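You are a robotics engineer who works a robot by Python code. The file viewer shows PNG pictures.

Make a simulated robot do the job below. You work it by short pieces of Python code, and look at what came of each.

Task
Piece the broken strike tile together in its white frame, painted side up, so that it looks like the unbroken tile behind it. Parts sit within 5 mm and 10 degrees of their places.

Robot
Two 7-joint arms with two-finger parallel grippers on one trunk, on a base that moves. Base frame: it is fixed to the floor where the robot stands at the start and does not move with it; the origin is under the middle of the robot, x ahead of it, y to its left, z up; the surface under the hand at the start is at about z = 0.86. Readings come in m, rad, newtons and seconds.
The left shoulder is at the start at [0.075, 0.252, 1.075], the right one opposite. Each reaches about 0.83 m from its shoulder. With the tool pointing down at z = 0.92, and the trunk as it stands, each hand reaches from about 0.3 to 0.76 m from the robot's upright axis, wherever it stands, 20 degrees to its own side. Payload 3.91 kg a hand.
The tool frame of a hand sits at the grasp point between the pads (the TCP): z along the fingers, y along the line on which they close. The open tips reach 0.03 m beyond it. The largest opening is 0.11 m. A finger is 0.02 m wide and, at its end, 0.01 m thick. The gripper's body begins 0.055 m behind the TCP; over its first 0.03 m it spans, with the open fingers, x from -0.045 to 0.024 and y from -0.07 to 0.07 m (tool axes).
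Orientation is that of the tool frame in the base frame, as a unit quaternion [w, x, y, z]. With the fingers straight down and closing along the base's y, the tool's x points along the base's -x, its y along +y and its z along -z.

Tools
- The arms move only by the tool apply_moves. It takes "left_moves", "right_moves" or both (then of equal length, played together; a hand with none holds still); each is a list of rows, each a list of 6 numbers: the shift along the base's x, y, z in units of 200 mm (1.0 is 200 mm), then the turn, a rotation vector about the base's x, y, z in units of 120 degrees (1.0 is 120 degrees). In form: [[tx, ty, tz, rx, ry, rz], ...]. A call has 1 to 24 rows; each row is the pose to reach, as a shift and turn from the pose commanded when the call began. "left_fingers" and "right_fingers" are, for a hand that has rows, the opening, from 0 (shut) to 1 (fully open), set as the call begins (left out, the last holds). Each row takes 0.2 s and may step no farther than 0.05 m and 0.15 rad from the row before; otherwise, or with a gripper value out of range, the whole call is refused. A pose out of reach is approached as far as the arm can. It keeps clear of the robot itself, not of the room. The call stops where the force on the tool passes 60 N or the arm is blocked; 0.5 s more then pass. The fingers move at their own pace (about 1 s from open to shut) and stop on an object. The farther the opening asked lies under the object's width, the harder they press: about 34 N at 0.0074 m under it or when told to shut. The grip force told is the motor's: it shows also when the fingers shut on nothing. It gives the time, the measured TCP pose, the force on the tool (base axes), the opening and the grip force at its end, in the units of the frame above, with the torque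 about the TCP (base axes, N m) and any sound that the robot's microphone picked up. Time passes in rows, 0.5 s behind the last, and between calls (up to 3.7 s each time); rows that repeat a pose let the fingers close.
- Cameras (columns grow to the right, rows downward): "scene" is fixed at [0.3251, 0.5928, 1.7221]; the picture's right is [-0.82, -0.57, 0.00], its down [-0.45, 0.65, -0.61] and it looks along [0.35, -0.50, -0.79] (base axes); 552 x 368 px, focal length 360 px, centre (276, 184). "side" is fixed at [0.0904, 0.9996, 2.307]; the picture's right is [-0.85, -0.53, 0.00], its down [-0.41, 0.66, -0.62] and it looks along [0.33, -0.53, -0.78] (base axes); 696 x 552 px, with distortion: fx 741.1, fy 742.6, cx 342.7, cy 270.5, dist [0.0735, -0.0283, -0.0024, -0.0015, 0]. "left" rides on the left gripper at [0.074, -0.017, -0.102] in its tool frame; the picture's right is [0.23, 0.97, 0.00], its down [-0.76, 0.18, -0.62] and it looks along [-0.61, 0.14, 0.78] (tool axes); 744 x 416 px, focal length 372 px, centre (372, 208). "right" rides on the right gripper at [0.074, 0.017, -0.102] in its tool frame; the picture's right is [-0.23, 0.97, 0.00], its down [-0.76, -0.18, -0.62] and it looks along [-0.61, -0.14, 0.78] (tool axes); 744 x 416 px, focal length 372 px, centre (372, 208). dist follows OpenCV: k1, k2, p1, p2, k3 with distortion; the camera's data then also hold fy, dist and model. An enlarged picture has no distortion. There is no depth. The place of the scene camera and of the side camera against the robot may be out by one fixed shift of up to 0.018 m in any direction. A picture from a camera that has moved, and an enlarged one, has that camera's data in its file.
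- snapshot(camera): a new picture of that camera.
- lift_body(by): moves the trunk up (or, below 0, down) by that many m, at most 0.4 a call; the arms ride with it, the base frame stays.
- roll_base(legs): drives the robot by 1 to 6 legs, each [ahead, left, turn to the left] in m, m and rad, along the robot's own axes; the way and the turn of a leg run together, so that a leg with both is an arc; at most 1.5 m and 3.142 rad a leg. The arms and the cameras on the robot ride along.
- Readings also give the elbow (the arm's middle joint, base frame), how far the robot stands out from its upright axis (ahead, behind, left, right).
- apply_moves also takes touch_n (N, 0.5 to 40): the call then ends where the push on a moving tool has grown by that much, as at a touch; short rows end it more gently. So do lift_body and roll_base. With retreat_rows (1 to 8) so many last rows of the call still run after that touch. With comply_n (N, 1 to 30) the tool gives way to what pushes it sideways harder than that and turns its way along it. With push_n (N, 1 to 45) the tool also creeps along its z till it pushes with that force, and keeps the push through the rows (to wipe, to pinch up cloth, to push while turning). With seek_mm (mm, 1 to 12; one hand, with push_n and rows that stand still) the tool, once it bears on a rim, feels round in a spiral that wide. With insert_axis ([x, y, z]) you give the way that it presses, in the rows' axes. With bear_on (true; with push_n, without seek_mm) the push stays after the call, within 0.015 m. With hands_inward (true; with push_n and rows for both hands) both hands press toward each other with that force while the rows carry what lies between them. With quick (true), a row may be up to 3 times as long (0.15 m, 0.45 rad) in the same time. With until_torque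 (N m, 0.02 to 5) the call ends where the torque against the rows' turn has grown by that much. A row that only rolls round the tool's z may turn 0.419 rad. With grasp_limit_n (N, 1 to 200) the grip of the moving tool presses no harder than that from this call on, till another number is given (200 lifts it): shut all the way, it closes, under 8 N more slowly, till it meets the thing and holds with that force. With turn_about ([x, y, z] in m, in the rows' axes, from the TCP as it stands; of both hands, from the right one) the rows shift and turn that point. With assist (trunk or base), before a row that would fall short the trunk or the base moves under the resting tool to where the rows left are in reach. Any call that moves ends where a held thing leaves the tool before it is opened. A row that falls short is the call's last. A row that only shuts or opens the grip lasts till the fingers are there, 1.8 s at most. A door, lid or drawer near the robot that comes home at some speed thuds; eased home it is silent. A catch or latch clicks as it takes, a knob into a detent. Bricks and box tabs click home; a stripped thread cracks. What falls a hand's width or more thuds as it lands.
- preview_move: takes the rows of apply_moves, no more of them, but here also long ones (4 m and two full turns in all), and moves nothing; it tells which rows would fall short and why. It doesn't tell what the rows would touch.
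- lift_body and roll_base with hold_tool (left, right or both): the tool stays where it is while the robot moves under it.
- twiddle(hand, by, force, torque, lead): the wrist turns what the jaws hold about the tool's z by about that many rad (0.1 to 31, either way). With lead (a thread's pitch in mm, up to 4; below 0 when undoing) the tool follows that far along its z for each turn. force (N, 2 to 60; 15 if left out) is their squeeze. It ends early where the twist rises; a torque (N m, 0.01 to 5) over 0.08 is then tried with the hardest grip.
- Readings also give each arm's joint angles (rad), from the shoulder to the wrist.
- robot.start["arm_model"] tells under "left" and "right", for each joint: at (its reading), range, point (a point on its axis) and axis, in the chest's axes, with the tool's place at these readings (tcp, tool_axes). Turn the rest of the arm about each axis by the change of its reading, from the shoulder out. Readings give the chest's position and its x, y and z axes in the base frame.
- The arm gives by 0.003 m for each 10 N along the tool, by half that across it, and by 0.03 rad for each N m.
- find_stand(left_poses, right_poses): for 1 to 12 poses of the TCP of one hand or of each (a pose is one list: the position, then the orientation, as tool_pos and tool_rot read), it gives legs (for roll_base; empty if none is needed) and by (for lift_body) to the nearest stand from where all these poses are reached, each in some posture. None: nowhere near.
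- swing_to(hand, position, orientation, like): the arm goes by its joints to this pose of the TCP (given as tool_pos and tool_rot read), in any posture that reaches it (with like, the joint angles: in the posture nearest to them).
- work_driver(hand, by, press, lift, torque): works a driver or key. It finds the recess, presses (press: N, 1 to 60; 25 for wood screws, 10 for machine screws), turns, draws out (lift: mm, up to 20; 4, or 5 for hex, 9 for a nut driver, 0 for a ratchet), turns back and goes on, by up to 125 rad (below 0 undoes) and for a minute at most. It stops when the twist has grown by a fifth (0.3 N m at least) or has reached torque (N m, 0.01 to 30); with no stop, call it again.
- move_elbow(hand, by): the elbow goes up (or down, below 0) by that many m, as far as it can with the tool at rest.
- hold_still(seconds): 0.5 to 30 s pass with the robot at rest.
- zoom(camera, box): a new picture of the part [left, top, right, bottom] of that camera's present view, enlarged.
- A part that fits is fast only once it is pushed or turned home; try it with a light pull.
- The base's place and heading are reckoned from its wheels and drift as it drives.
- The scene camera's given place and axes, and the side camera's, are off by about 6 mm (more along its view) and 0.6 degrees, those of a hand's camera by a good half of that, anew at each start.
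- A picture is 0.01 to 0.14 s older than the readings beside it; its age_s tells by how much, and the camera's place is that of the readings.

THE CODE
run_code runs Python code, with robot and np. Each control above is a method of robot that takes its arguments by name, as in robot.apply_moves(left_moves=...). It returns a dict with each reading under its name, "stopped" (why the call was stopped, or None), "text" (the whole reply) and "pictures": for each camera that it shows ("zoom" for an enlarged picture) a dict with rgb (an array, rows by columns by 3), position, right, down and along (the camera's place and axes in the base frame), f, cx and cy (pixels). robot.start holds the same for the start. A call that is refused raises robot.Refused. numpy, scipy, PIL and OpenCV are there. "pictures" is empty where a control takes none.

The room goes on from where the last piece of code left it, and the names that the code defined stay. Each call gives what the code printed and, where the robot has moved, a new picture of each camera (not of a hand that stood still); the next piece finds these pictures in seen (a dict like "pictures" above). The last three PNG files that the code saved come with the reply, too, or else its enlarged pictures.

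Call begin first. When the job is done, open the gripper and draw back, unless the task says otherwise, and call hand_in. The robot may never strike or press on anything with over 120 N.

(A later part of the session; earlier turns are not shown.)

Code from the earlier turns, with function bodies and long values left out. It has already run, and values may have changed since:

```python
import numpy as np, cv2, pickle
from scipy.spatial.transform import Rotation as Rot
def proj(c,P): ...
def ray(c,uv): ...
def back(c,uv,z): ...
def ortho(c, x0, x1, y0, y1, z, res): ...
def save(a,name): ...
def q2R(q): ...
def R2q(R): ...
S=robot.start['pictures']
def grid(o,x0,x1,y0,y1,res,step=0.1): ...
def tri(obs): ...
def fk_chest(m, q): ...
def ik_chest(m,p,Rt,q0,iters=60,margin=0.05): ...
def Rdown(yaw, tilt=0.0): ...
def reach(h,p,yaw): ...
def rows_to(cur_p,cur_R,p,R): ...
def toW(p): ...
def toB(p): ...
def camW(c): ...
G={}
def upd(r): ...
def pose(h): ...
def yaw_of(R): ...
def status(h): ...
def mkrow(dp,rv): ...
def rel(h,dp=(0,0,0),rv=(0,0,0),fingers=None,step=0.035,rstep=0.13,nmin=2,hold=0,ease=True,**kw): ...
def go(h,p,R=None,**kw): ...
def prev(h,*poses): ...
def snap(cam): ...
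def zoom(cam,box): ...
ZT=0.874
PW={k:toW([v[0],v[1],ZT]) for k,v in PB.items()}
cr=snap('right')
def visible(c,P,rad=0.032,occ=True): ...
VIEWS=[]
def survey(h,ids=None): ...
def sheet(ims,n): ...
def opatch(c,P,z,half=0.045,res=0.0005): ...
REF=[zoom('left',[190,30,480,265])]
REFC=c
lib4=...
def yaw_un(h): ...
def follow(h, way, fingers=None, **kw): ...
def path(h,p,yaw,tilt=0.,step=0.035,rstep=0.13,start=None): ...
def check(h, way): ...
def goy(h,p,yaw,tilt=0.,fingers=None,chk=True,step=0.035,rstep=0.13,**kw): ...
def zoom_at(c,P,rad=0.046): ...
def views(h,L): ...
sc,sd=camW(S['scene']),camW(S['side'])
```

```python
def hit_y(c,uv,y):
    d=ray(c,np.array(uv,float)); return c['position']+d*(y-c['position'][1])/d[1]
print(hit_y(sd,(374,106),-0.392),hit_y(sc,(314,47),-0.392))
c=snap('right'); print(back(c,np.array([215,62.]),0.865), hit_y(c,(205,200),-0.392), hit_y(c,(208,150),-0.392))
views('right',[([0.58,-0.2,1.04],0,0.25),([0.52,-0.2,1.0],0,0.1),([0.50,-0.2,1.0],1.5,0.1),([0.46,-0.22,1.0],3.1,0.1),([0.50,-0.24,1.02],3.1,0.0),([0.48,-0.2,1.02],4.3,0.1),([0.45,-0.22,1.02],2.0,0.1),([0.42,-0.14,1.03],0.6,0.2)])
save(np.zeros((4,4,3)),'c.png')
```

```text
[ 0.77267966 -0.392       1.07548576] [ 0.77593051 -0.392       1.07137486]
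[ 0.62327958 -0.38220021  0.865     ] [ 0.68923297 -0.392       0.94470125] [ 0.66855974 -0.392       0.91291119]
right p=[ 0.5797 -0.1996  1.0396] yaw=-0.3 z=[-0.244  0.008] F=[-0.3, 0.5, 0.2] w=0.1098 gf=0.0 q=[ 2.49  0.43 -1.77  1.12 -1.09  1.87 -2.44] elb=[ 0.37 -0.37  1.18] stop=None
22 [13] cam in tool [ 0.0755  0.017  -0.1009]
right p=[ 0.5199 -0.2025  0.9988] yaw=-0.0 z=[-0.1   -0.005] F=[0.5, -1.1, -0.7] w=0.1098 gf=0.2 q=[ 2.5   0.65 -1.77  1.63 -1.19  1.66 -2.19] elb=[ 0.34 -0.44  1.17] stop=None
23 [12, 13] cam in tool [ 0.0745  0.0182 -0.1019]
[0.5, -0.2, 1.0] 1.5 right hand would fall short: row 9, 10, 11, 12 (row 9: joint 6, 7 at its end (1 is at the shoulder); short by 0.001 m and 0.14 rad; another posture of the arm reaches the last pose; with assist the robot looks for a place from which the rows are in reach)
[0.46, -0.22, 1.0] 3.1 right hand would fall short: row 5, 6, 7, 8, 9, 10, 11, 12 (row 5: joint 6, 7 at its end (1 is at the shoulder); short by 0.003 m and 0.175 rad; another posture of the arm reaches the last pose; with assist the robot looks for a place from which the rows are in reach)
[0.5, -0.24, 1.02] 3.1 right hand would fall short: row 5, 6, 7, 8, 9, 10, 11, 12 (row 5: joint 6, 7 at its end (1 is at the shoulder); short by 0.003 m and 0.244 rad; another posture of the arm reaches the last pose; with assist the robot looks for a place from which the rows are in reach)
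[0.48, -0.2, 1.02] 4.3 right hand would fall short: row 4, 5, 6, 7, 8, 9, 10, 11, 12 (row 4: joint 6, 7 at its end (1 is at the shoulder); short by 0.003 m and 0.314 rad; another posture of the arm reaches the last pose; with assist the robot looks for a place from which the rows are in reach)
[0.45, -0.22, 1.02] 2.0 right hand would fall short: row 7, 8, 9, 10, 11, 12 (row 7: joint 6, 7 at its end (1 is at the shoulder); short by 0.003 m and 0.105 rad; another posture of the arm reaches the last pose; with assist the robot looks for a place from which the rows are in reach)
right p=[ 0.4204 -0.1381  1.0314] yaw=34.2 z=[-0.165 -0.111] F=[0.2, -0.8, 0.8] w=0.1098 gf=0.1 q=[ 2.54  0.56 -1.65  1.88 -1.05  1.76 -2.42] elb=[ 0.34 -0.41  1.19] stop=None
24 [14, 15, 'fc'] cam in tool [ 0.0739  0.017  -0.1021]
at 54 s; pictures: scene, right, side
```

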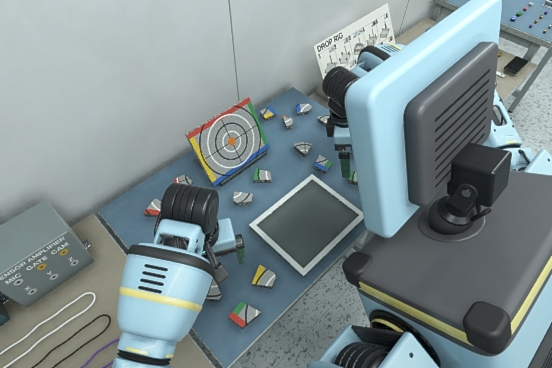

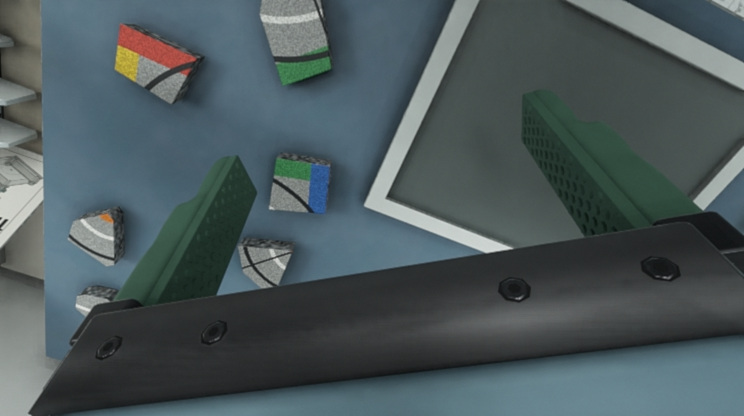

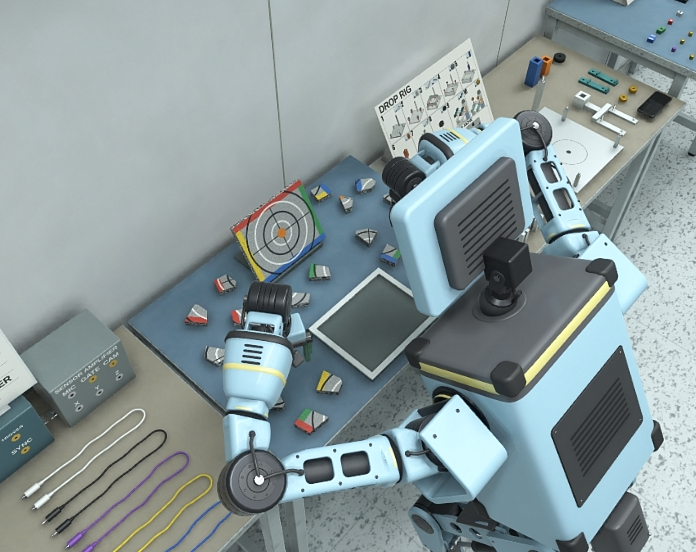

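```python
def yaw_un(h):
    y=yaw_of(pose(h)[1]); q=G[h+'_joint angles'][6]; g=(q-1.1) if h=='left' else -(q+2.1)
    return y+2*np.pi*np.round((g-y)/(2*np.pi))
views('right',[([0.50,-0.21,1.0],-1.5,0.1),([0.48,-0.22,1.0],-3.1,0.1),([0.52,-0.2,1.02],-3.1,0.0),([0.47,-0.2,1.02],-4.3,0.1),([0.47,-0.20,1.03],-2.2,0.1),([0.42,-0.16,1.03],-0.9,0.2),([0.42,-0.30,1.05],0,0.0)])
pickle.dump((VIEWS,REF,REFC,PW),open('views.pkl','wb'))
save(np.zeros((4,4,3)),'c.png')
```

```text
right p=[ 0.4998 -0.2103  1.0007] yaw=-85.7 z=[-0.012  0.102] F=[0.1, 0.3, -0.7] w=0.1098 gf=0.1 q=[ 2.64  0.76 -1.92  1.8  -1.14  1.44 -0.7 ] elb=[ 0.3  -0.46  1.2 ] stop=None
25 [14, 19] cam in tool [ 0.0738  0.0165 -0.102 ]
right p=[ 0.4809 -0.2207  0.9978] yaw=-177.7 z=[ 0.099 -0.001] F=[0.1, -0.1, 0.0] w=0.1098 gf=0.0 q=[ 2.65  0.82 -1.88  1.96 -1.3   1.47  1.04] elb=[ 0.29 -0.48  1.19] stop=None
26 [19, 'fc'] cam in tool [ 0.0734  0.0178 -0.1024]
right p=[ 0.5198 -0.1998  1.0203] yaw=-177.7 z=[0.004 0.   ] F=[-0.8, -0.6, 0.9] w=0.1098 gf=0.0 q=[ 2.62  0.66 -1.85  1.7  -1.19  1.56  0.93] elb=[ 0.33 -0.44  1.2 ] stop=None
27 [12, 19, 'fc'] cam in tool [ 0.072   0.0173 -0.1013]
right p=[ 0.4697 -0.1998  1.02  ] yaw=113.7 z=[ 0.038 -0.086] F=[-0.5, -0.5, 0.2] w=0.1098 gf=0.1 q=[ 2.7   0.7  -1.87  1.91 -1.21  1.57  2.28] elb=[ 0.3  -0.45  1.21] stop=None
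28 [12, 13, 19, 'fc', 'fd'] cam in tool [ 0.0751  0.0174 -0.1031]
right p=[ 0.4708 -0.2004  1.03  ] yaw=-125.8 z=[0.063 0.08 ] F=[0.2, 0.2, -0.5] w=0.1098 gf=0.0 q=[ 2.51  0.82 -1.62  1.94 -1.26  1.6   0.18] elb=[ 0.31 -0.48  1.17] stop=None
29 [14, 19, 'fd'] cam in tool [ 0.0741  0.0165 -0.1024]
right p=[ 0.4193 -0.159   1.0314] yaw=-51.7 z=[-0.125  0.154] F=[0.1, 0.0, -0.6] w=0.1098 gf=0.1 q=[ 2.4   0.76 -1.45  1.98 -1.09  1.66 -0.96] elb=[ 0.32 -0.46  1.15] stop=None
30 [12, 19] cam in tool [ 0.073   0.0165 -0.1015]
right p=[ 0.4211 -0.3012  1.0505] yaw=0.2 z=[-0.002 -0.002] F=[-0.6, -0.4, -0.6] w=0.1098 gf=0.1 q=[ 2.44  1.07 -1.42  2.04 -1.23  1.88 -2.12] elb=[ 0.25 -0.53  1.14] stop=None
31 [13, 14, 'fc'] cam in tool [ 0.0753  0.0174 -0.1004]
at 75 s; pictures: scene, right, side
```

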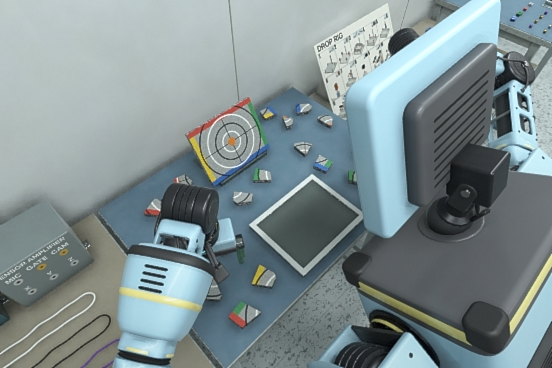

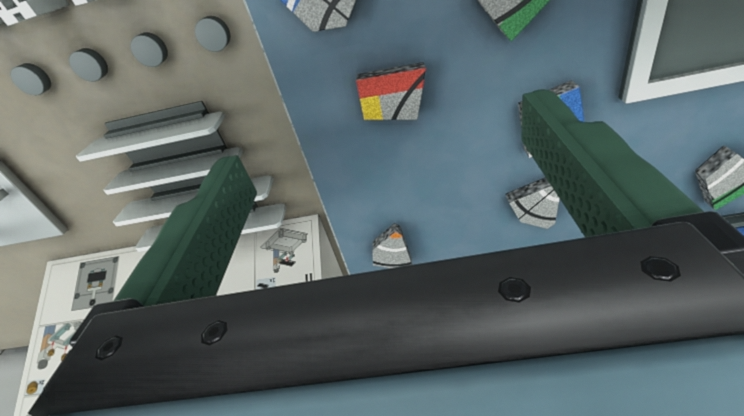

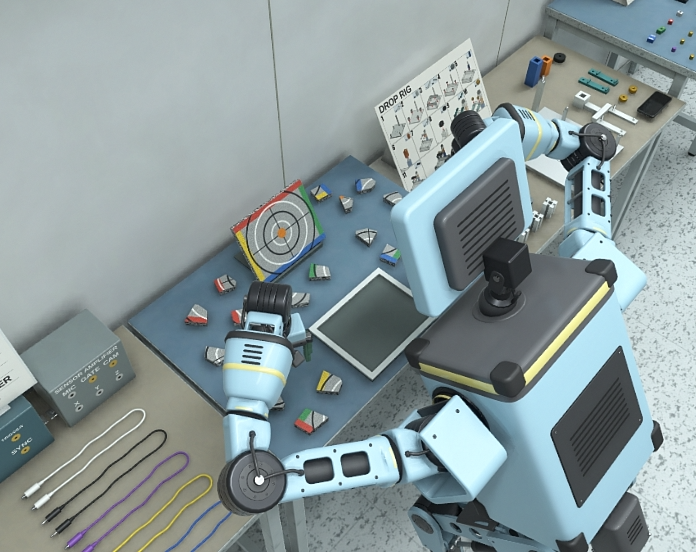

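```python
sift=cv2.SIFT_create(contrastThreshold=0.01)
RES=0.000125; HALF=0.042
def pix2w(P,uv,half=HALF,res=RES):
    uv=np.asarray(uv,float); return np.stack([P[0]+half-(uv[...,1]+.5)*res,P[1]+half-(uv[...,0]+.5)*res],-1)
def feats(im):
    g=cv2.cvtColor(im,cv2.COLOR_RGB2GRAY).astype(np.float32)
    g=np.log(g+10); g=cv2.GaussianBlur(g,(0,0),1.2)-cv2.GaussianBlur(g,(0,0),10)
    g=np.clip(128+g*500,0,255).astype(np.uint8)
    m=cv2.erode((im.sum(2)>0).astype(np.uint8),np.ones((15,15)))
    kp,de=sift.detectAndCompute(g,m); return np.array([k.pt for k in kp]),de
def match(fa,fb,maxd=90):
    ms=cv2.BFMatcher().knnMatch(fa[1],fb[1],k=2)
    ms=[a for a,b in ms if a.distance<0.8*b.distance]
    A=np.array([fa[0][m.queryIdx] for m in ms]); B=np.array([fb[0][m.trainIdx] for m in ms])
    if len(A)<8: return None
    ok=np.linalg.norm(A-B,axis=1)<maxd; A,B=A[ok],B[ok]
    if len(A)<8: return None
    M,inl=cv2.estimateAffine2D(A,B,ransacReprojThreshold=2.0)
    inl=inl.ravel()>0
    return M,A[inl],B[inl]
OBS=[]
for k in PW:
    vs=[i for i,v in enumerate(VIEWS) if k in v['z']]
    if len(vs)<2: print(k,'one view'); continue
    F={i:feats(opatch(VIEWS[i]['z'][k],PW[k],ZT,HALF,RES)) for i in vs}
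    ref=min(vs,key=lambda i:np.linalg.norm((VIEWS[i]['cam']['position']-PW[k])*[2,2,1]))
    res={i:match(F[ref],F[i]) for i in vs if i!=ref}
    res={i:m for i,m in res.items() if m is not None and len(m[1])>=15}
    print(k,ref,{i:len(m[1]) for i,m in res.items()},[i for i in vs if i not in res and i!=ref])
    if not res: continue
    cen=np.concatenate([m[1] for m in res.values()]).mean(0)
    for j,d in enumerate([(-70,-40),(70,-40),(0,80)]):
        a=cen+d
        for i in [ref]+list(res):
            b=a if i==ref else res[i][0]@np.r_[a,1]
            cz=VIEWS[i]['z'][k]; dvec=np.r_[pix2w(PW[k],b),ZT]-cz['position']
            OBS.append((i,(k,j),np.array([dvec@cz['right'],dvec@cz['down']])/(dvec@cz['along'])))
print(len(OBS))
```

```text
1 1 {0: 1250, 12: 1300} []
2 1 {15: 1245, 16: 1227} []
3 2 {1: 698} []
4 12 {2: 1212, 3: 1241, 6: 1222, 7: 1189, 9: 1288, 13: 1238, 14: 1302, 15: 1320} []
5 3 {2: 1249, 6: 1177, 12: 1243, 13: 1180} []
6 4 {3: 1041, 7: 944, 8: 883, 14: 1013} []
7 5 {4: 1200, 8: 1007, 10: 1122} []
8 11 {5: 1332, 14: 1240} []
9 5 {7: 808} []
10 9 {4: 774, 6: 1003, 7: 997} []
11 6 {7: 1069, 10: 1048} []
12 23 {19: 1247, 27: 1044, 28: 1119, 30: 1087} []
13 22 {6: 727, 7: 717, 23: 721, 28: 777, 31: 674} []
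14 19 {17: 838, 18: 876, 24: 873, 25: 980, 29: 928, 31: 867} []
15 21 {20: 893, 24: 793} []
16 21 {8: 679} []
17 one view
18 one view
19 18 {25: 1167, 26: 1115, 27: 1124, 28: 1140, 29: 1169, 30: 1140} []
20 17 {18: 1007} []
225
at 75 s; pictures: none, as the robot has not moved
```

```python
from scipy.optimize import least_squares
keys=sorted(set(o[1] for o in OBS)); ki={k:i for i,k in enumerate(keys)}
def camM(c): 
    M=np.stack([c['right'],c['down'],c['along']],1); U,_,Vt=np.linalg.svd(M); return U@Vt
vi=np.array([o[0] for o in OBS]); pi_=np.array([ki[o[1]] for o in OBS]); xy=np.array([o[2] for o in OBS])
CM=np.array([camM(v['cam']) for v in VIEWS]); CP=np.array([v['cam']['position'] for v in VIEWS]); HS=np.array([v['cam']['name']=='right' for v in VIEWS]).astype(int)
def resid(x,CM=CM,CP=CP):
    off=x[:12].reshape(2,6); z=x[12]; pts=np.c_[x[13:].reshape(-1,2),np.full(len(keys),z)]
    d=np.einsum('nij,ni->nj',CM[vi],pts[pi_]-CP[vi])-off[HS[vi],:3]
    d=Rot.from_rotvec(off[HS[vi],3:]).inv().apply(d)
    return ((d[:,:2]/d[:,2:]-xy)*d[:,2:]*1000).ravel()
x0=np.r_[np.zeros(12),ZT,np.concatenate([PW[k[0]][:2] for k in keys])]
sol=least_squares(resid,x0,x_scale=0.001)
print(np.round(sol.x[:12].reshape(2,6)*1000,2),sol.x[12],'rms mm',np.sqrt((sol.fun**2).mean()))
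cov=np.linalg.inv(sol.jac.T@sol.jac)*(sol.fun**2).mean()*3; print('sd',np.round(np.sqrt(np.diag(cov))[:13]*1000,2))
rr=sol.fun.reshape(-1,2)
for i in sorted(set(vi)): print(i,np.round(rr[vi==i].mean(0),2),np.round(rr[vi==i].std(0),2),(vi==i).sum())
```

```text
[[-2.52  1.54 -0.89  5.19  5.41  1.49]
 [-2.33  1.13  3.28 -0.58  0.15  3.3 ]] 0.8754003808012277 rms mm 0.5877641848687813
sd [0.44 0.7  0.52 2.64 1.26 0.83 0.78 1.43 0.6  4.8  2.5  1.91 0.47]
0 [-0.34 -0.13] [0.03 0.01] 3
1 [-0.18  0.11] [0.37 0.54] 9
2 [ 1.02 -0.92] [0.31 0.13] 9
3 [-0.23  0.55] [0.3 0.3] 9
4 [ 0.53 -0.94] [0.23 0.05] 9
5 [ 0.37 -0.28] [0.22 0.36] 9
6 [0.53 0.47] [0.42 0.19] 15
7 [ 0.04 -0.59] [0.22 0.6 ] 18
8 [-0.47  0.19] [0.17 0.2 ] 9
9 [-0.44  0.55] [0.1  0.19] 6
10 [-0.88  0.82] [0.11 0.42] 6
11 [-0.26 -0.69] [0.01 0.03] 3
12 [-0.65  0.55] [0.3  0.25] 9
13 [-0.86 -0.28] [0.24 0.75] 6
14 [0.27 0.51] [0.13 0.13] 9
15 [-0.09  0.68] [0.06 0.45] 6
16 [ 0.3  -0.82] [0.01 0.03] 3
17 [0.55 0.42] [0.26 0.11] 6
18 [-0.84 -0.06] [0.06 0.39] 9
19 [-0.15 -0.51] [0.03 0.25] 6
20 [-0.02 -0.78] [0.02 0.01] 3
21 [-0.04  0.18] [0.2 0.4] 6
22 [-0.1   0.57] [0.03 0.02] 3
23 [-0.46 -0.01] [0.07 0.37] 6
24 [0.12 0.07] [0.02 0.19] 6
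25 [ 0.6  -0.22] [0.28 0.34] 6
26 [0.1  0.63] [0.08 0.08] 3
27 [-0.53 -1.02] [0.18 0.23] 6
28 [0.51 0.32] [0.19 0.07] 9
29 [-0.29  0.34] [0.11 0.32] 6
30 [0.58 0.34] [0.19 0.46] 6
31 [ 0.11 -0.2 ] [0.37 0.42] 6
at 75 s; pictures: none, as the robot has not moved
```

```python
OFF={'left':sol.x[0:6].copy(),'right':sol.x[6:12].copy()}; ZT=float(sol.x[12])
def camfix(c):
    if c.get('fixed') or c['name'] not in OFF: return c
    c=dict(c); M=camM(c); o=OFF[c['name']]
    c['position']=c['position']+M@o[:3]; M=M@Rot.from_rotvec(o[3:]).as_matrix()
    c['right'],c['down'],c['along']=M.T; c['fixed']=True
    return c
def ncoord(c,uv): 
    uv=np.asarray(uv,float); return (uv-[c['cx'],c['cy']])/c['f']
# tile corners in the quadrant zooms (pixel-edge coordinates)
cor={'BR':ncoord(REF[1],(190.5,38.5)),'BL':ncoord(REF[2],(1315-744,157.5)),'TR':ncoord(REF[3],(164.5,739-416)),'TL':ncoord(REF[4],(1252.5-744,797.5-416))}
def fit_rect(x):
    R=Rot.from_rotvec(x[:3]); P=np.array([[1,-x[6]],[-1,-x[6]],[1,x[6]],[-1,x[6]]])*0.11
    d=R.apply(np.c_[P,np.zeros(4)])+x[3:6]
    return ((d[:,:2]/d[:,2:]-np.array([cor[k] for k in ['BR','BL','TR','TL']]))*1500).ravel()
s=least_squares(fit_rect,[0,np.pi,0,0,0,0.35,0.78]); print(s.x,s.fun)
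Rr=Rot.from_rotvec(s.x[:3]); tr=s.x[3:6]; ASP=s.x[6]
def refimg(res,hw=0.115,hh=0.09):
    X=-hw+(np.arange(int(round(2*hw/res)))+.5)*res; Y=hh-(np.arange(int(round(2*hh/res)))+.5)*res
    P=np.stack([X[None,:]+0*Y[:,None],Y[:,None]+0*X[None,:],0*X[None,:]+0*Y[:,None]],-1)
    d=P@Rr.as_matrix().T+tr; n=d[...,:2]/d[...,2:]
    acc=np.zeros(n.shape[:2]+(3,)); w=np.zeros(n.shape[:2])
    for j,c in enumerate(REF):
        uv=(n*c['f']+[c['cx'],c['cy']]).astype(np.float32)
        im=cv2.remap(np.ascontiguousarray(c['rgb']),uv[...,0]-.5,uv[...,1]-.5,cv2.INTER_CUBIC)
        ww=np.clip(np.minimum(np.minimum(uv[...,0],744-uv[...,0]),np.minimum(uv[...,1],416-uv[...,1]))-3,0,40)*(1e-3 if j==0 else 1)
        acc+=im*ww[...,None]; w+=ww
    return (acc/np.maximum(w,1e-9)[...,None]).astype(np.uint8)
RI=refimg(0.0002); save(RI,'a.png')
rc=camfix(REFC); print('tile centre (for width .22)',rc['position']+camM(rc)@tr,'normal',camM(rc)@Rr.as_matrix()[:,2])
```

```text
[-0.29228436  2.97836607  0.26189763 -0.03576689 -0.05105674  0.37088439
  0.77174955] [-0.02150924 -0.02582139 -0.03097737  0.01824987  0.03189946 -0.01328759
  0.02372517  0.02535047]
tile centre (for width .22) [ 7.16185336e-01 -8.50749134e-04  9.44020831e-01] normal [-0.86253072  0.00724917  0.50595277]
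at 75 s; pictures: a.png
```

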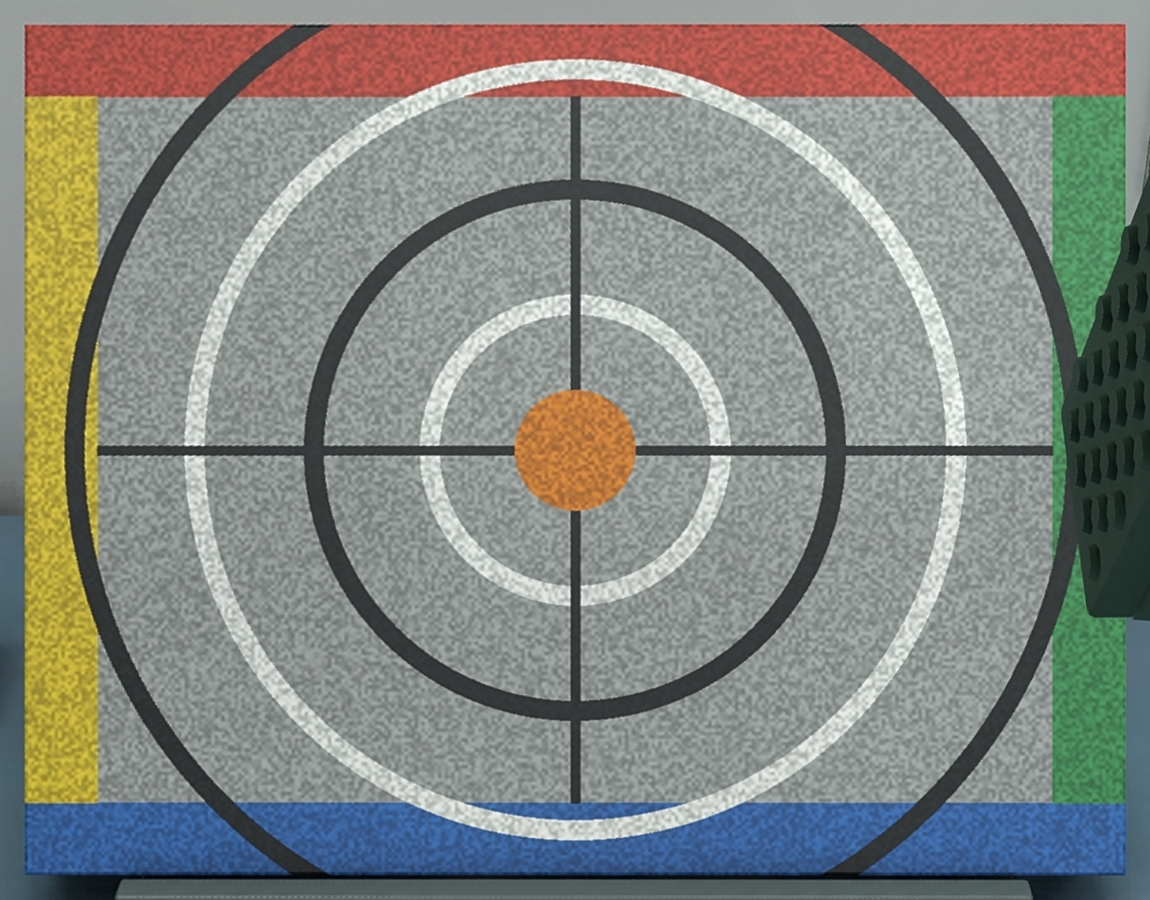

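```python
RI=refimg(RES); FR=feats(RI); print(len(FR[0]))
def refpix2t(uv): 
    uv=np.asarray(uv,float); return np.stack([-0.115+(uv[...,0]+.5)*RES,0.09-(uv[...,1]+.5)*RES],-1)
flann=cv2.FlannBasedMatcher(dict(algorithm=1,trees=5),dict(checks=100)); flann.add([FR[1]]); flann.train()
REG={}
for k in PW:
    for i,v in enumerate(VIEWS):
        if k not in v['z']: continue
        cz=camfix(v['z'][k]); f=feats(opatch(cz,PW[k],ZT,HALF,RES))
        ms=[a for a,b in flann.knnMatch(f[1],k=2) if a.distance<0.8*b.distance]
        A=np.array([f[0][m.queryIdx] for m in ms]); B=np.array([FR[0][m.trainIdx] for m in ms])
        M,inl=cv2.estimateAffinePartial2D(A,B,ransacReprojThreshold=2.5,maxIters=5000)
        REG[k,i]=(M,int(inl.sum()))
    print(k,[(i,REG[kk,i][1],round(float(np.hypot(*REG[kk,i][0][0,:2])),4)) for kk,i in REG if kk==k])
```

```text
33907
1 [(0, 1138, 1.0055), (1, 1082, 1.0084), (12, 1077, 1.0084)]
2 [(1, 952, 1.0081), (15, 971, 1.0134), (16, 978, 1.0103)]
3 [(1, 436, 1.011), (2, 489, 1.0036)]
4 [(2, 1034, 1.0043), (3, 988, 1.0003), (6, 1034, 1.0014), (7, 1096, 1.0), (9, 1060, 1.0032), (12, 1078, 1.0081), (13, 1057, 1.0094), (14, 1138, 1.0049), (15, 1114, 1.0074)]
5 [(2, 1042, 1.0079), (3, 1043, 1.0024), (6, 1003, 1.0042), (12, 1016, 1.0167), (13, 1023, 1.009)]
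6 [(3, 786, 1.0067), (4, 800, 1.0039), (7, 698, 1.0075), (8, 707, 1.0065), (14, 801, 1.001)]
7 [(4, 961, 1.0029), (5, 900, 1.0043), (8, 982, 1.0063), (10, 1006, 1.0072)]
8 [(5, 971, 1.0073), (11, 993, 1.0061), (14, 960, 1.0025)]
9 [(5, 697, 1.0066), (7, 552, 1.0128)]
10 [(4, 621, 1.0033), (6, 737, 1.0054), (7, 764, 1.0059), (9, 800, 1.007)]
11 [(6, 693, 1.0101), (7, 712, 1.0116), (10, 686, 1.011)]
12 [(19, 868, 1.0072), (23, 853, 1.0096), (27, 870, 1.0105), (28, 809, 1.0047), (30, 827, 1.0079)]
13 [(6, 602, 1.0062), (7, 575, 1.0098), (22, 454, 1.0106), (23, 463, 1.0093), (28, 478, 1.004), (31, 433, 1.0075)]
14 [(17, 644, 1.0054), (18, 630, 1.0121), (19, 601, 1.005), (24, 546, 1.0038), (25, 667, 1.0029), (29, 660, 1.0062), (31, 624, 1.0043)]
15 [(20, 600, 1.0086), (21, 600, 1.0099), (24, 585, 1.0067)]
16 [(8, 486, 1.0182), (21, 464, 1.0096)]
17 [(21, 963, 1.0085)]
18 [(21, 804, 1.0091)]
19 [(18, 734, 1.0158), (25, 742, 1.0067), (26, 774, 1.0134), (27, 771, 1.0129), (28, 775, 1.0063), (29, 746, 1.0078), (30, 752, 1.008)]
20 [(17, 631, 1.0076), (18, 651, 1.0145)]
at 75 s; pictures: none, as the robot has not moved
```

```python
SC=1/1.007
TW,TH=0.11*SC,0.11*ASP*SC
FT=refpix2t(FR[0])*SC   # tile coordinates (X right, Y up) of the reference features
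def sift_pairs(c,P,z,half=HALF):
    f=feats(opatch(c,P,z,half,RES))
    ms=[a for a,b in flann.knnMatch(f[1],k=2) if a.distance<0.8*b.distance]
    A=np.array([f[0][m.queryIdx] for m in ms]); T=np.array([FT[m.trainIdx] for m in ms])
    return np.c_[pix2w(P,A,half),np.full(len(A),z)],T
HOM={}
for k in PW:
    for i,v in enumerate(VIEWS):
        if k not in v['z']: continue
        cz=camfix(v['z'][k]); Wp,T=sift_pairs(cz,PW[k],ZT)
        M,inl=cv2.estimateAffine2D(T*1000,Wp[:,:2]*1000,ransacReprojThreshold=0.3,maxIters=5000); inl=inl.ravel()>0
        M[:,2]/=1000
        HOM[k,i]=(M,T[inl],cz)
def warp_tile(k,i,cen,dz=0.,half=0.04,res=0.0001):
    M,T,cz=HOM[k,i]; n=int(round(2*half/res)); a=-half+(np.arange(n)+.5)*res
    XY=np.stack([cen[0]+a[None,:]+0*a[:,None],cen[1]-a[:,None]+0*a[None,:]],-1)
    Wp=XY@M[:,:2].T+M[:,2]
    uv=proj(cz,np.concatenate([Wp,np.full((n,n,1),ZT-dz)],-1)).astype(np.float32)
    return cv2.remap(np.ascontiguousarray(cz['rgb']),uv[...,0]-.5,uv[...,1]-.5,cv2.INTER_LINEAR)
def not_table(im):
    f=cv2.GaussianBlur(im.astype(np.float32),(0,0),1.2)+2; val=im.min(2)>0
    a=np.log(f[...,2]/f[...,0]); b=np.log(f[...,2]/f[...,1])
    tab=val&(a>0.25)&(a<0.75)&(b>0.05)&(b<0.3); a0,b0=np.median(a[tab]),np.median(b[tab])
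    return ~(val&(np.abs(a-a0)<0.2)&(np.abs(b-b0)<0.11))
CEN={}; MASK={}
ims=[]
for k in PW:
    vs=[i for kk,i in HOM if kk==k]
    T=np.concatenate([HOM[k,i][1] for i in vs]); cen=(T.min(0)+T.max(0))/2; CEN[k]=cen
    ms=[]
    for i in vs:
        ms+= [not_table(warp_tile(k,i,cen)),not_table(warp_tile(k,i,cen,0.014))]
    m=np.all(ms,0).astype(np.uint8)
    m=cv2.morphologyEx(m,cv2.MORPH_OPEN,np.ones((5,5)))
    m=cv2.morphologyEx(m,cv2.MORPH_CLOSE,np.ones((11,11)))
    n,lab,stt,_=cv2.connectedComponentsWithStats(m); m=(lab==1+np.argmax(stt[1:,4])).astype(np.uint8); MASK[k]=m
    best=min(vs,key=lambda i:np.linalg.norm((VIEWS[i]['cam']['position']-PW[k])[:2]))
    im=warp_tile(k,best,cen).copy()
    hull=cv2.convexHull(np.argwhere(m)[:,::-1].astype(np.int32)); cv2.polylines(im,[hull],True,(255,0,255),2)
    im=cv2.resize(im[50:750,50:750],(290,290),interpolation=cv2.INTER_AREA); cv2.putText(im,str(k),(3,18),0,0.7,(255,255,0),2); ims.append(im)
save(sheet(ims,5),'a.png')
```

```text
at 75 s; pictures: a.png
```

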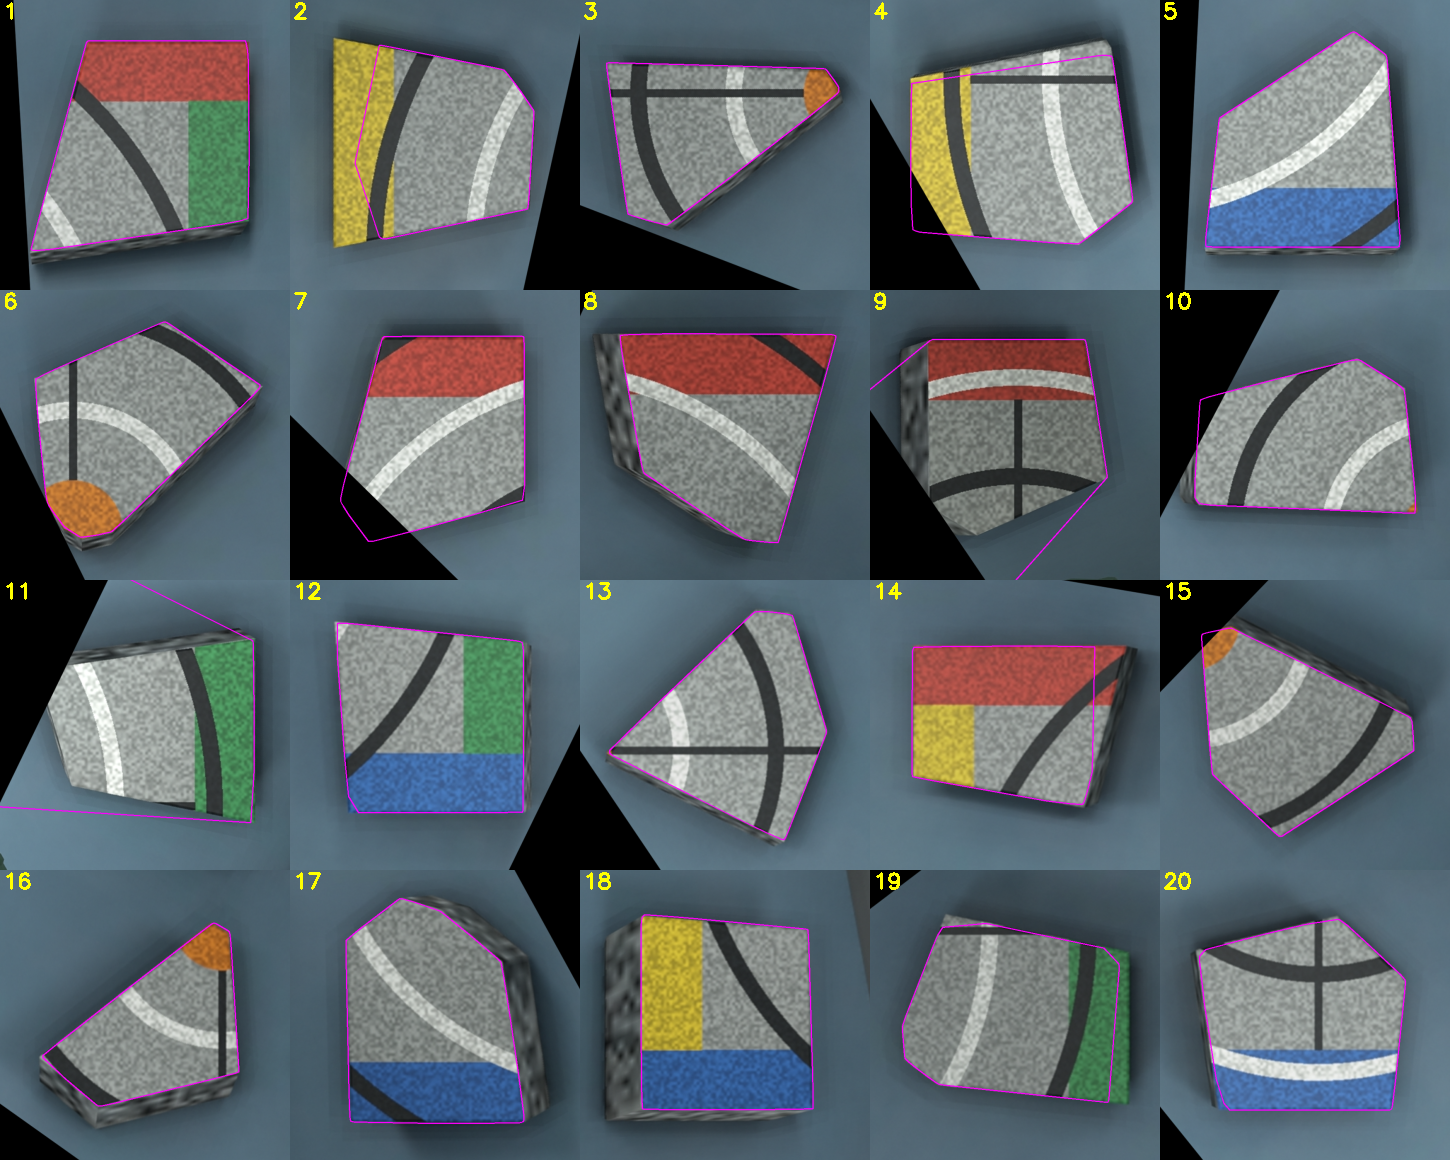

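```python
VP={1:[(87,41),(248,41),(248,219),(31,251)],2:[(44,38),(215,70),(244,111),(238,209),(44,246)],3:[(27,63),(247,69),(259,92),(92,225),(48,214)],
4:[(42,78),(240,41),(263,201),(209,243),(43,231)],5:[(60,118),(194,32),(226,55),(240,247),(45,247)],
6:[(35,89),(165,32),(262,96),(111,243),(72,249),(46,207)],7:[(93,47),(235,47),(235,210),(80,252),(51,210)],8:[(40,45),(256,45),(199,252),(165,249),(62,181)],
9:[(59,50),(216,50),(237,188),(105,245),(60,222)],10:[(40,110),(197,69),(245,99),(256,223),(35,214)],
11:[(37,92),(254,58),(253,242),(72,205)],12:[(47,43),(235,61),(235,232),(59,232)],13:[(29,173),(175,31),(212,35),(247,151),(204,261)],
14:[(43,67),(256,67),(214,226),(43,196)],15:[(42,55),(72,48),(252,138),(253,170),(120,257),(52,194)],
16:[(42,186),(214,53),(231,62),(239,202),(100,237)],17:[(57,69),(111,28),(150,40),(212,91),(235,252),(60,252)],18:[(62,45),(228,60),(233,239),(62,239)],
19:[(76,44),(258,84),(258,232),(68,214),(35,190),(32,157)],20:[(39,80),(178,47),(246,111),(232,240),(58,240)]}
from scipy.ndimage import map_coordinates
WM_={}
def vmask(k,i):
    if (k,i) not in WM_:
        a=warp_tile(k,i,CEN[k]); b=warp_tile(k,i,CEN[k],0.014)
        va=cv2.erode((a.min(2)>0).astype(np.uint8),np.ones((13,13))); vb=cv2.erode((b.min(2)>0).astype(np.uint8),np.ones((13,13)))
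        WM_[k,i]=(not_table(a),not_table(b),va,vb)
    return WM_[k,i]
def refine(k,V,rng=14):
    V=np.array(V,float); n=len(V); L=[]
    for e in range(n):
        a,b=V[e],V[(e+1)%n]; ln=np.linalg.norm(b-a); t=(b-a)/ln; nr=np.array([t[1],-t[0]])
        S_=[];D_=[]
        for kk,i in HOM:
            if kk!=k: continue
            M,T,cz=HOM[k,i]; nw=M[:,:2]@np.array([nr[0],-nr[1]]); mid=M[:,:2]@(CEN[k]+((a+b)/2-400)*[1e-4,-1e-4])+M[:,2]
            facing=(cz['position'][:2]-mid)@nw>0
            mt,mb,va,vb=vmask(k,i); m,va=(mb,vb) if facing else (mt,va)
            if facing and (cz['position'][:2]-mid)@nw>0.12 and len([1 for k2,_ in HOM if k2==k])>3: continue
            ss=np.linspace(0.15,0.85,25)*ln; dd=np.arange(-rng,rng+1)
            P=a+ss[:,None,None]*t+dd[None,:,None]*nr
            mv=map_coordinates(m.astype(float),[P[...,1]-.5,P[...,0]-.5],order=1); vv=map_coordinates(va.astype(float),[P[...,1]-.5,P[...,0]-.5],order=1)
            ok=(vv.min(1)>0.9)&(mv[:,0]>0.9)&(mv[:,-1]<0.1)
            S_+=list(ss[ok]); D_+=list(mv[ok].sum(1)-rng-.5)
        S_,D_=np.array(S_),np.array(D_)
        if len(S_)<5: print(k,e,'few'); c0=c1=0
        else:
            c0,c1=least_squares(lambda c:np.r_[c[0]+c[1]*(S_-ln/2)-D_,c[1]*30],[np.median(D_),0],loss='cauchy',f_scale=0.7).x
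        L.append((a+nr*(c0-c1*ln/2),b+nr*(c0+c1*ln/2)))
    out=[]
    for e in range(n):
        (a,b),(c,d)=L[e-1],L[e]; s_=np.linalg.solve(np.c_[b-a,c-d],c-a); out.append(a+s_[0]*(b-a))
    return np.array(out)
POLY={}; VR={}
def show_polys(ks,name,size=360,n=4):
    ims=[]
    for k in ks:
        vs=[i for kk,i in HOM if kk==k]
        def score(i):
            va=vmask(k,i)[2]; return np.linalg.norm((VIEWS[i]['cam']['position']-PW[k])[:2])+ (1-va[VR[k][:,1].astype(int),VR[k][:,0].astype(int)]).sum()
        im=warp_tile(k,min(vs,key=score),CEN[k]).copy()
        cv2.polylines(im,[np.round((VR[k]-.5)*16).astype(np.int32)],True,(255,0,255),1,cv2.LINE_AA,4)
        im=cv2.resize(im[50:750,50:750],(size,size),interpolation=cv2.INTER_AREA); cv2.putText(im,str(k),(3,18),0,0.7,(255,255,0),2); ims.append(im)
    save(sheet(ims,n),name)
for k in VP:
    VR[k]=refine(k,refine(k,np.array(VP[k])*700/290+50),8); POLY[k]=CEN[k]+(VR[k]-400)*[1e-4,-1e-4]
show_polys([1,2,3,4,5,6,7,8,9,10,11,12],'a.png'); show_polys(range(13,21),'b.png')
def draw_layout(res=0.0002):
    im=refimg(res).copy()//2+60
    for k,P in POLY.items():
        uv=np.stack([(P[:,0]/SC+0.115)/res,(0.09-P[:,1]/SC)/res],1)
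        cv2.polylines(im,[np.round((uv-.5)*16).astype(np.int32)],True,(255,255,0),1,cv2.LINE_AA,4); c_=uv.mean(0)
        cv2.putText(im,str(k),(int(c_[0])-12,int(c_[1])+8),0,0.9,(255,0,255),2)
    return im
save(draw_layout(),'c.png')
```

```text
6 4 few
6 4 few
9 3 few
9 3 few
at 75 s; pictures: a.png, b.png, c.png
```

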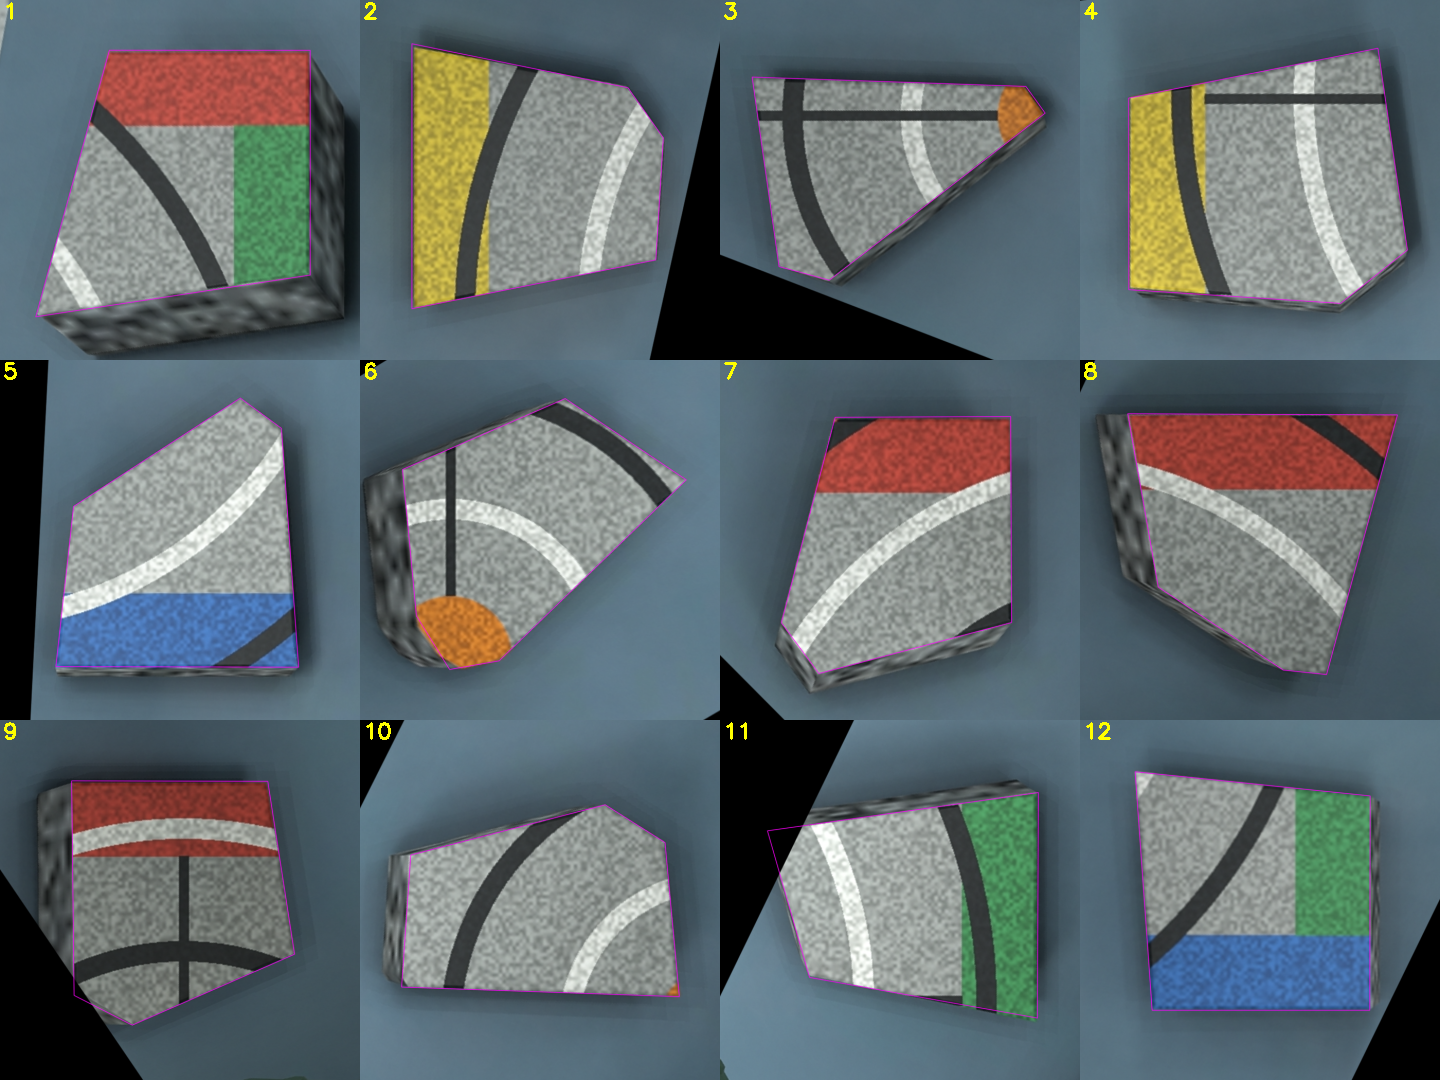

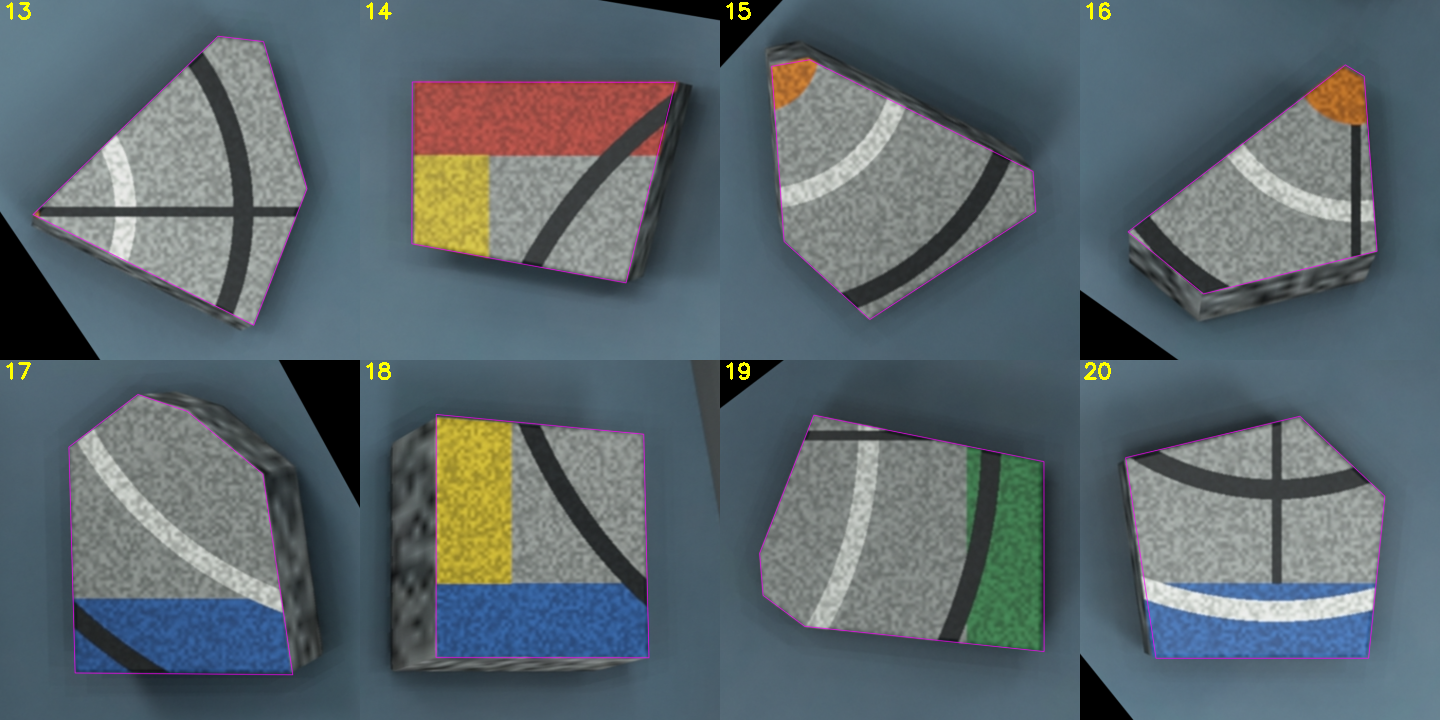

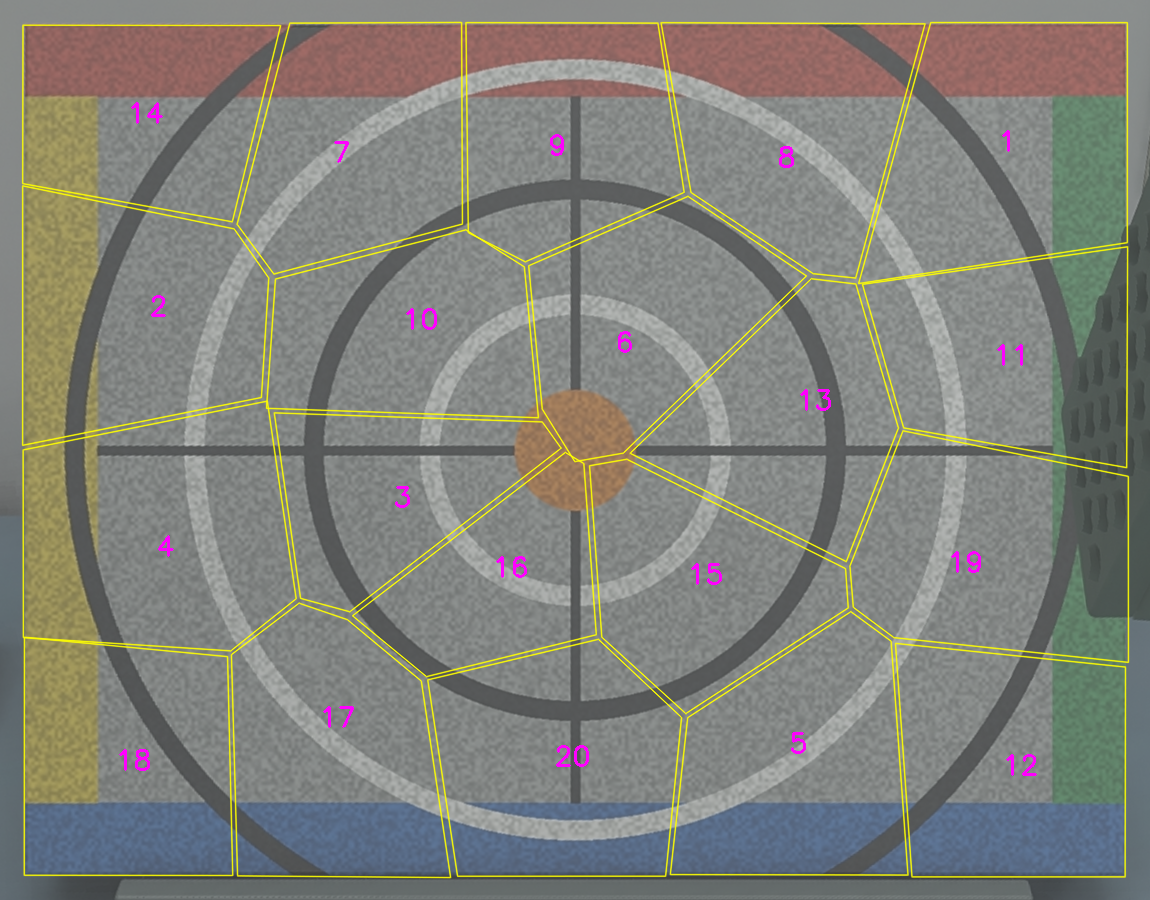

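```python
goy('right',[0.48,-0.16,0.95],0,0,fingers=0.45); print(status('right'))
goy('left',[0.46,0.17,1.05],-1.57,-1.05); print(status('left'))
g1=snap('left'); p,R=pose('right')
def tool_view(c,h,axis,res=0.0004):
    p,R=pose(h); M=R.as_matrix(); a=np.arange(-0.14,0.14,res); z=np.arange(-0.26,0.05,res)
    P=p+a[None,:,None]*M[:,axis]+z[:,None,None]*M[:,2]
    uv=proj(camfix(c),P).astype(np.float32); im=cv2.remap(np.ascontiguousarray(c['rgb']),uv[...,0]-.5,uv[...,1]-.5,cv2.INTER_LINEAR)
    for t in np.arange(-0.1,0.11,0.05):
        x=int((t+0.14)/res); cv2.line(im,(x,0),(x,im.shape[0]),(255,255,0),1); cv2.putText(im,'%.2f'%t,(x+2,12),0,0.4,(255,0,0))
    for t in np.arange(-0.25,0.05,0.05):
        y=int((t+0.26)/res); cv2.line(im,(0,y),(im.shape[1],y),(255,255,0),1); cv2.putText(im,'%.2f'%t,(2,y-2),0,0.4,(255,0,0))
    return im
za=zoom('left',[150,0,600,280]); A=tool_view(za,'right',0)
uv=proj(camfix(g1),p+[0,0,-0.01]); zt1=zoom('left',[uv[0]-62,max(0,uv[1]-35),uv[0]+62,max(0,uv[1]-35)+70])
goy('right',[0.48,-0.16,0.95],-1.57,0); print(status('right'))
zb=zoom('left',[150,0,600,280]); B=tool_view(zb,'right',1)
zt2=zoom('left',[uv[0]-62,max(0,uv[1]-35),uv[0]+62,max(0,uv[1]-35)+70])
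save(np.concatenate([A,B],1),'a.png'); save(np.concatenate([zt1['rgb'],zt2['rgb']],1),'b.png'); save(np.zeros((4,4,3)),'c.png')
```

```text
right p=[ 0.4793 -0.1601  0.949 ] yaw=-0.0 z=[0.002 0.   ] F=[-0.1, 0.2, 0.2] w=0.0489 gf=0.1 q=[ 2.25  0.67 -1.55  1.9  -1.44  1.63 -1.91] elb=[ 0.35 -0.44  1.12] stop=None
left p=[0.4602 0.1717 1.0492] yaw=-89.8 z=[ 0.004 -0.867] F=[-0.8, -0.4, -0.2] w=0.1101 gf=0.1 q=[ 2.08  1.15 -1.33  1.99  2.39 -1.   -0.88] elb=[0.24 0.54 1.08] stop=None
right p=[ 0.48   -0.1586  0.9499] yaw=-90.2 z=[-0.002  0.001] F=[0.4, 0.0, 0.7] w=0.0489 gf=0.0 q=[ 2.3   0.67 -1.62  1.89 -1.41  1.59 -0.35] elb=[ 0.35 -0.44  1.13] stop=None
at 84 s; pictures: scene, right, left, side, a.png, b.png
```

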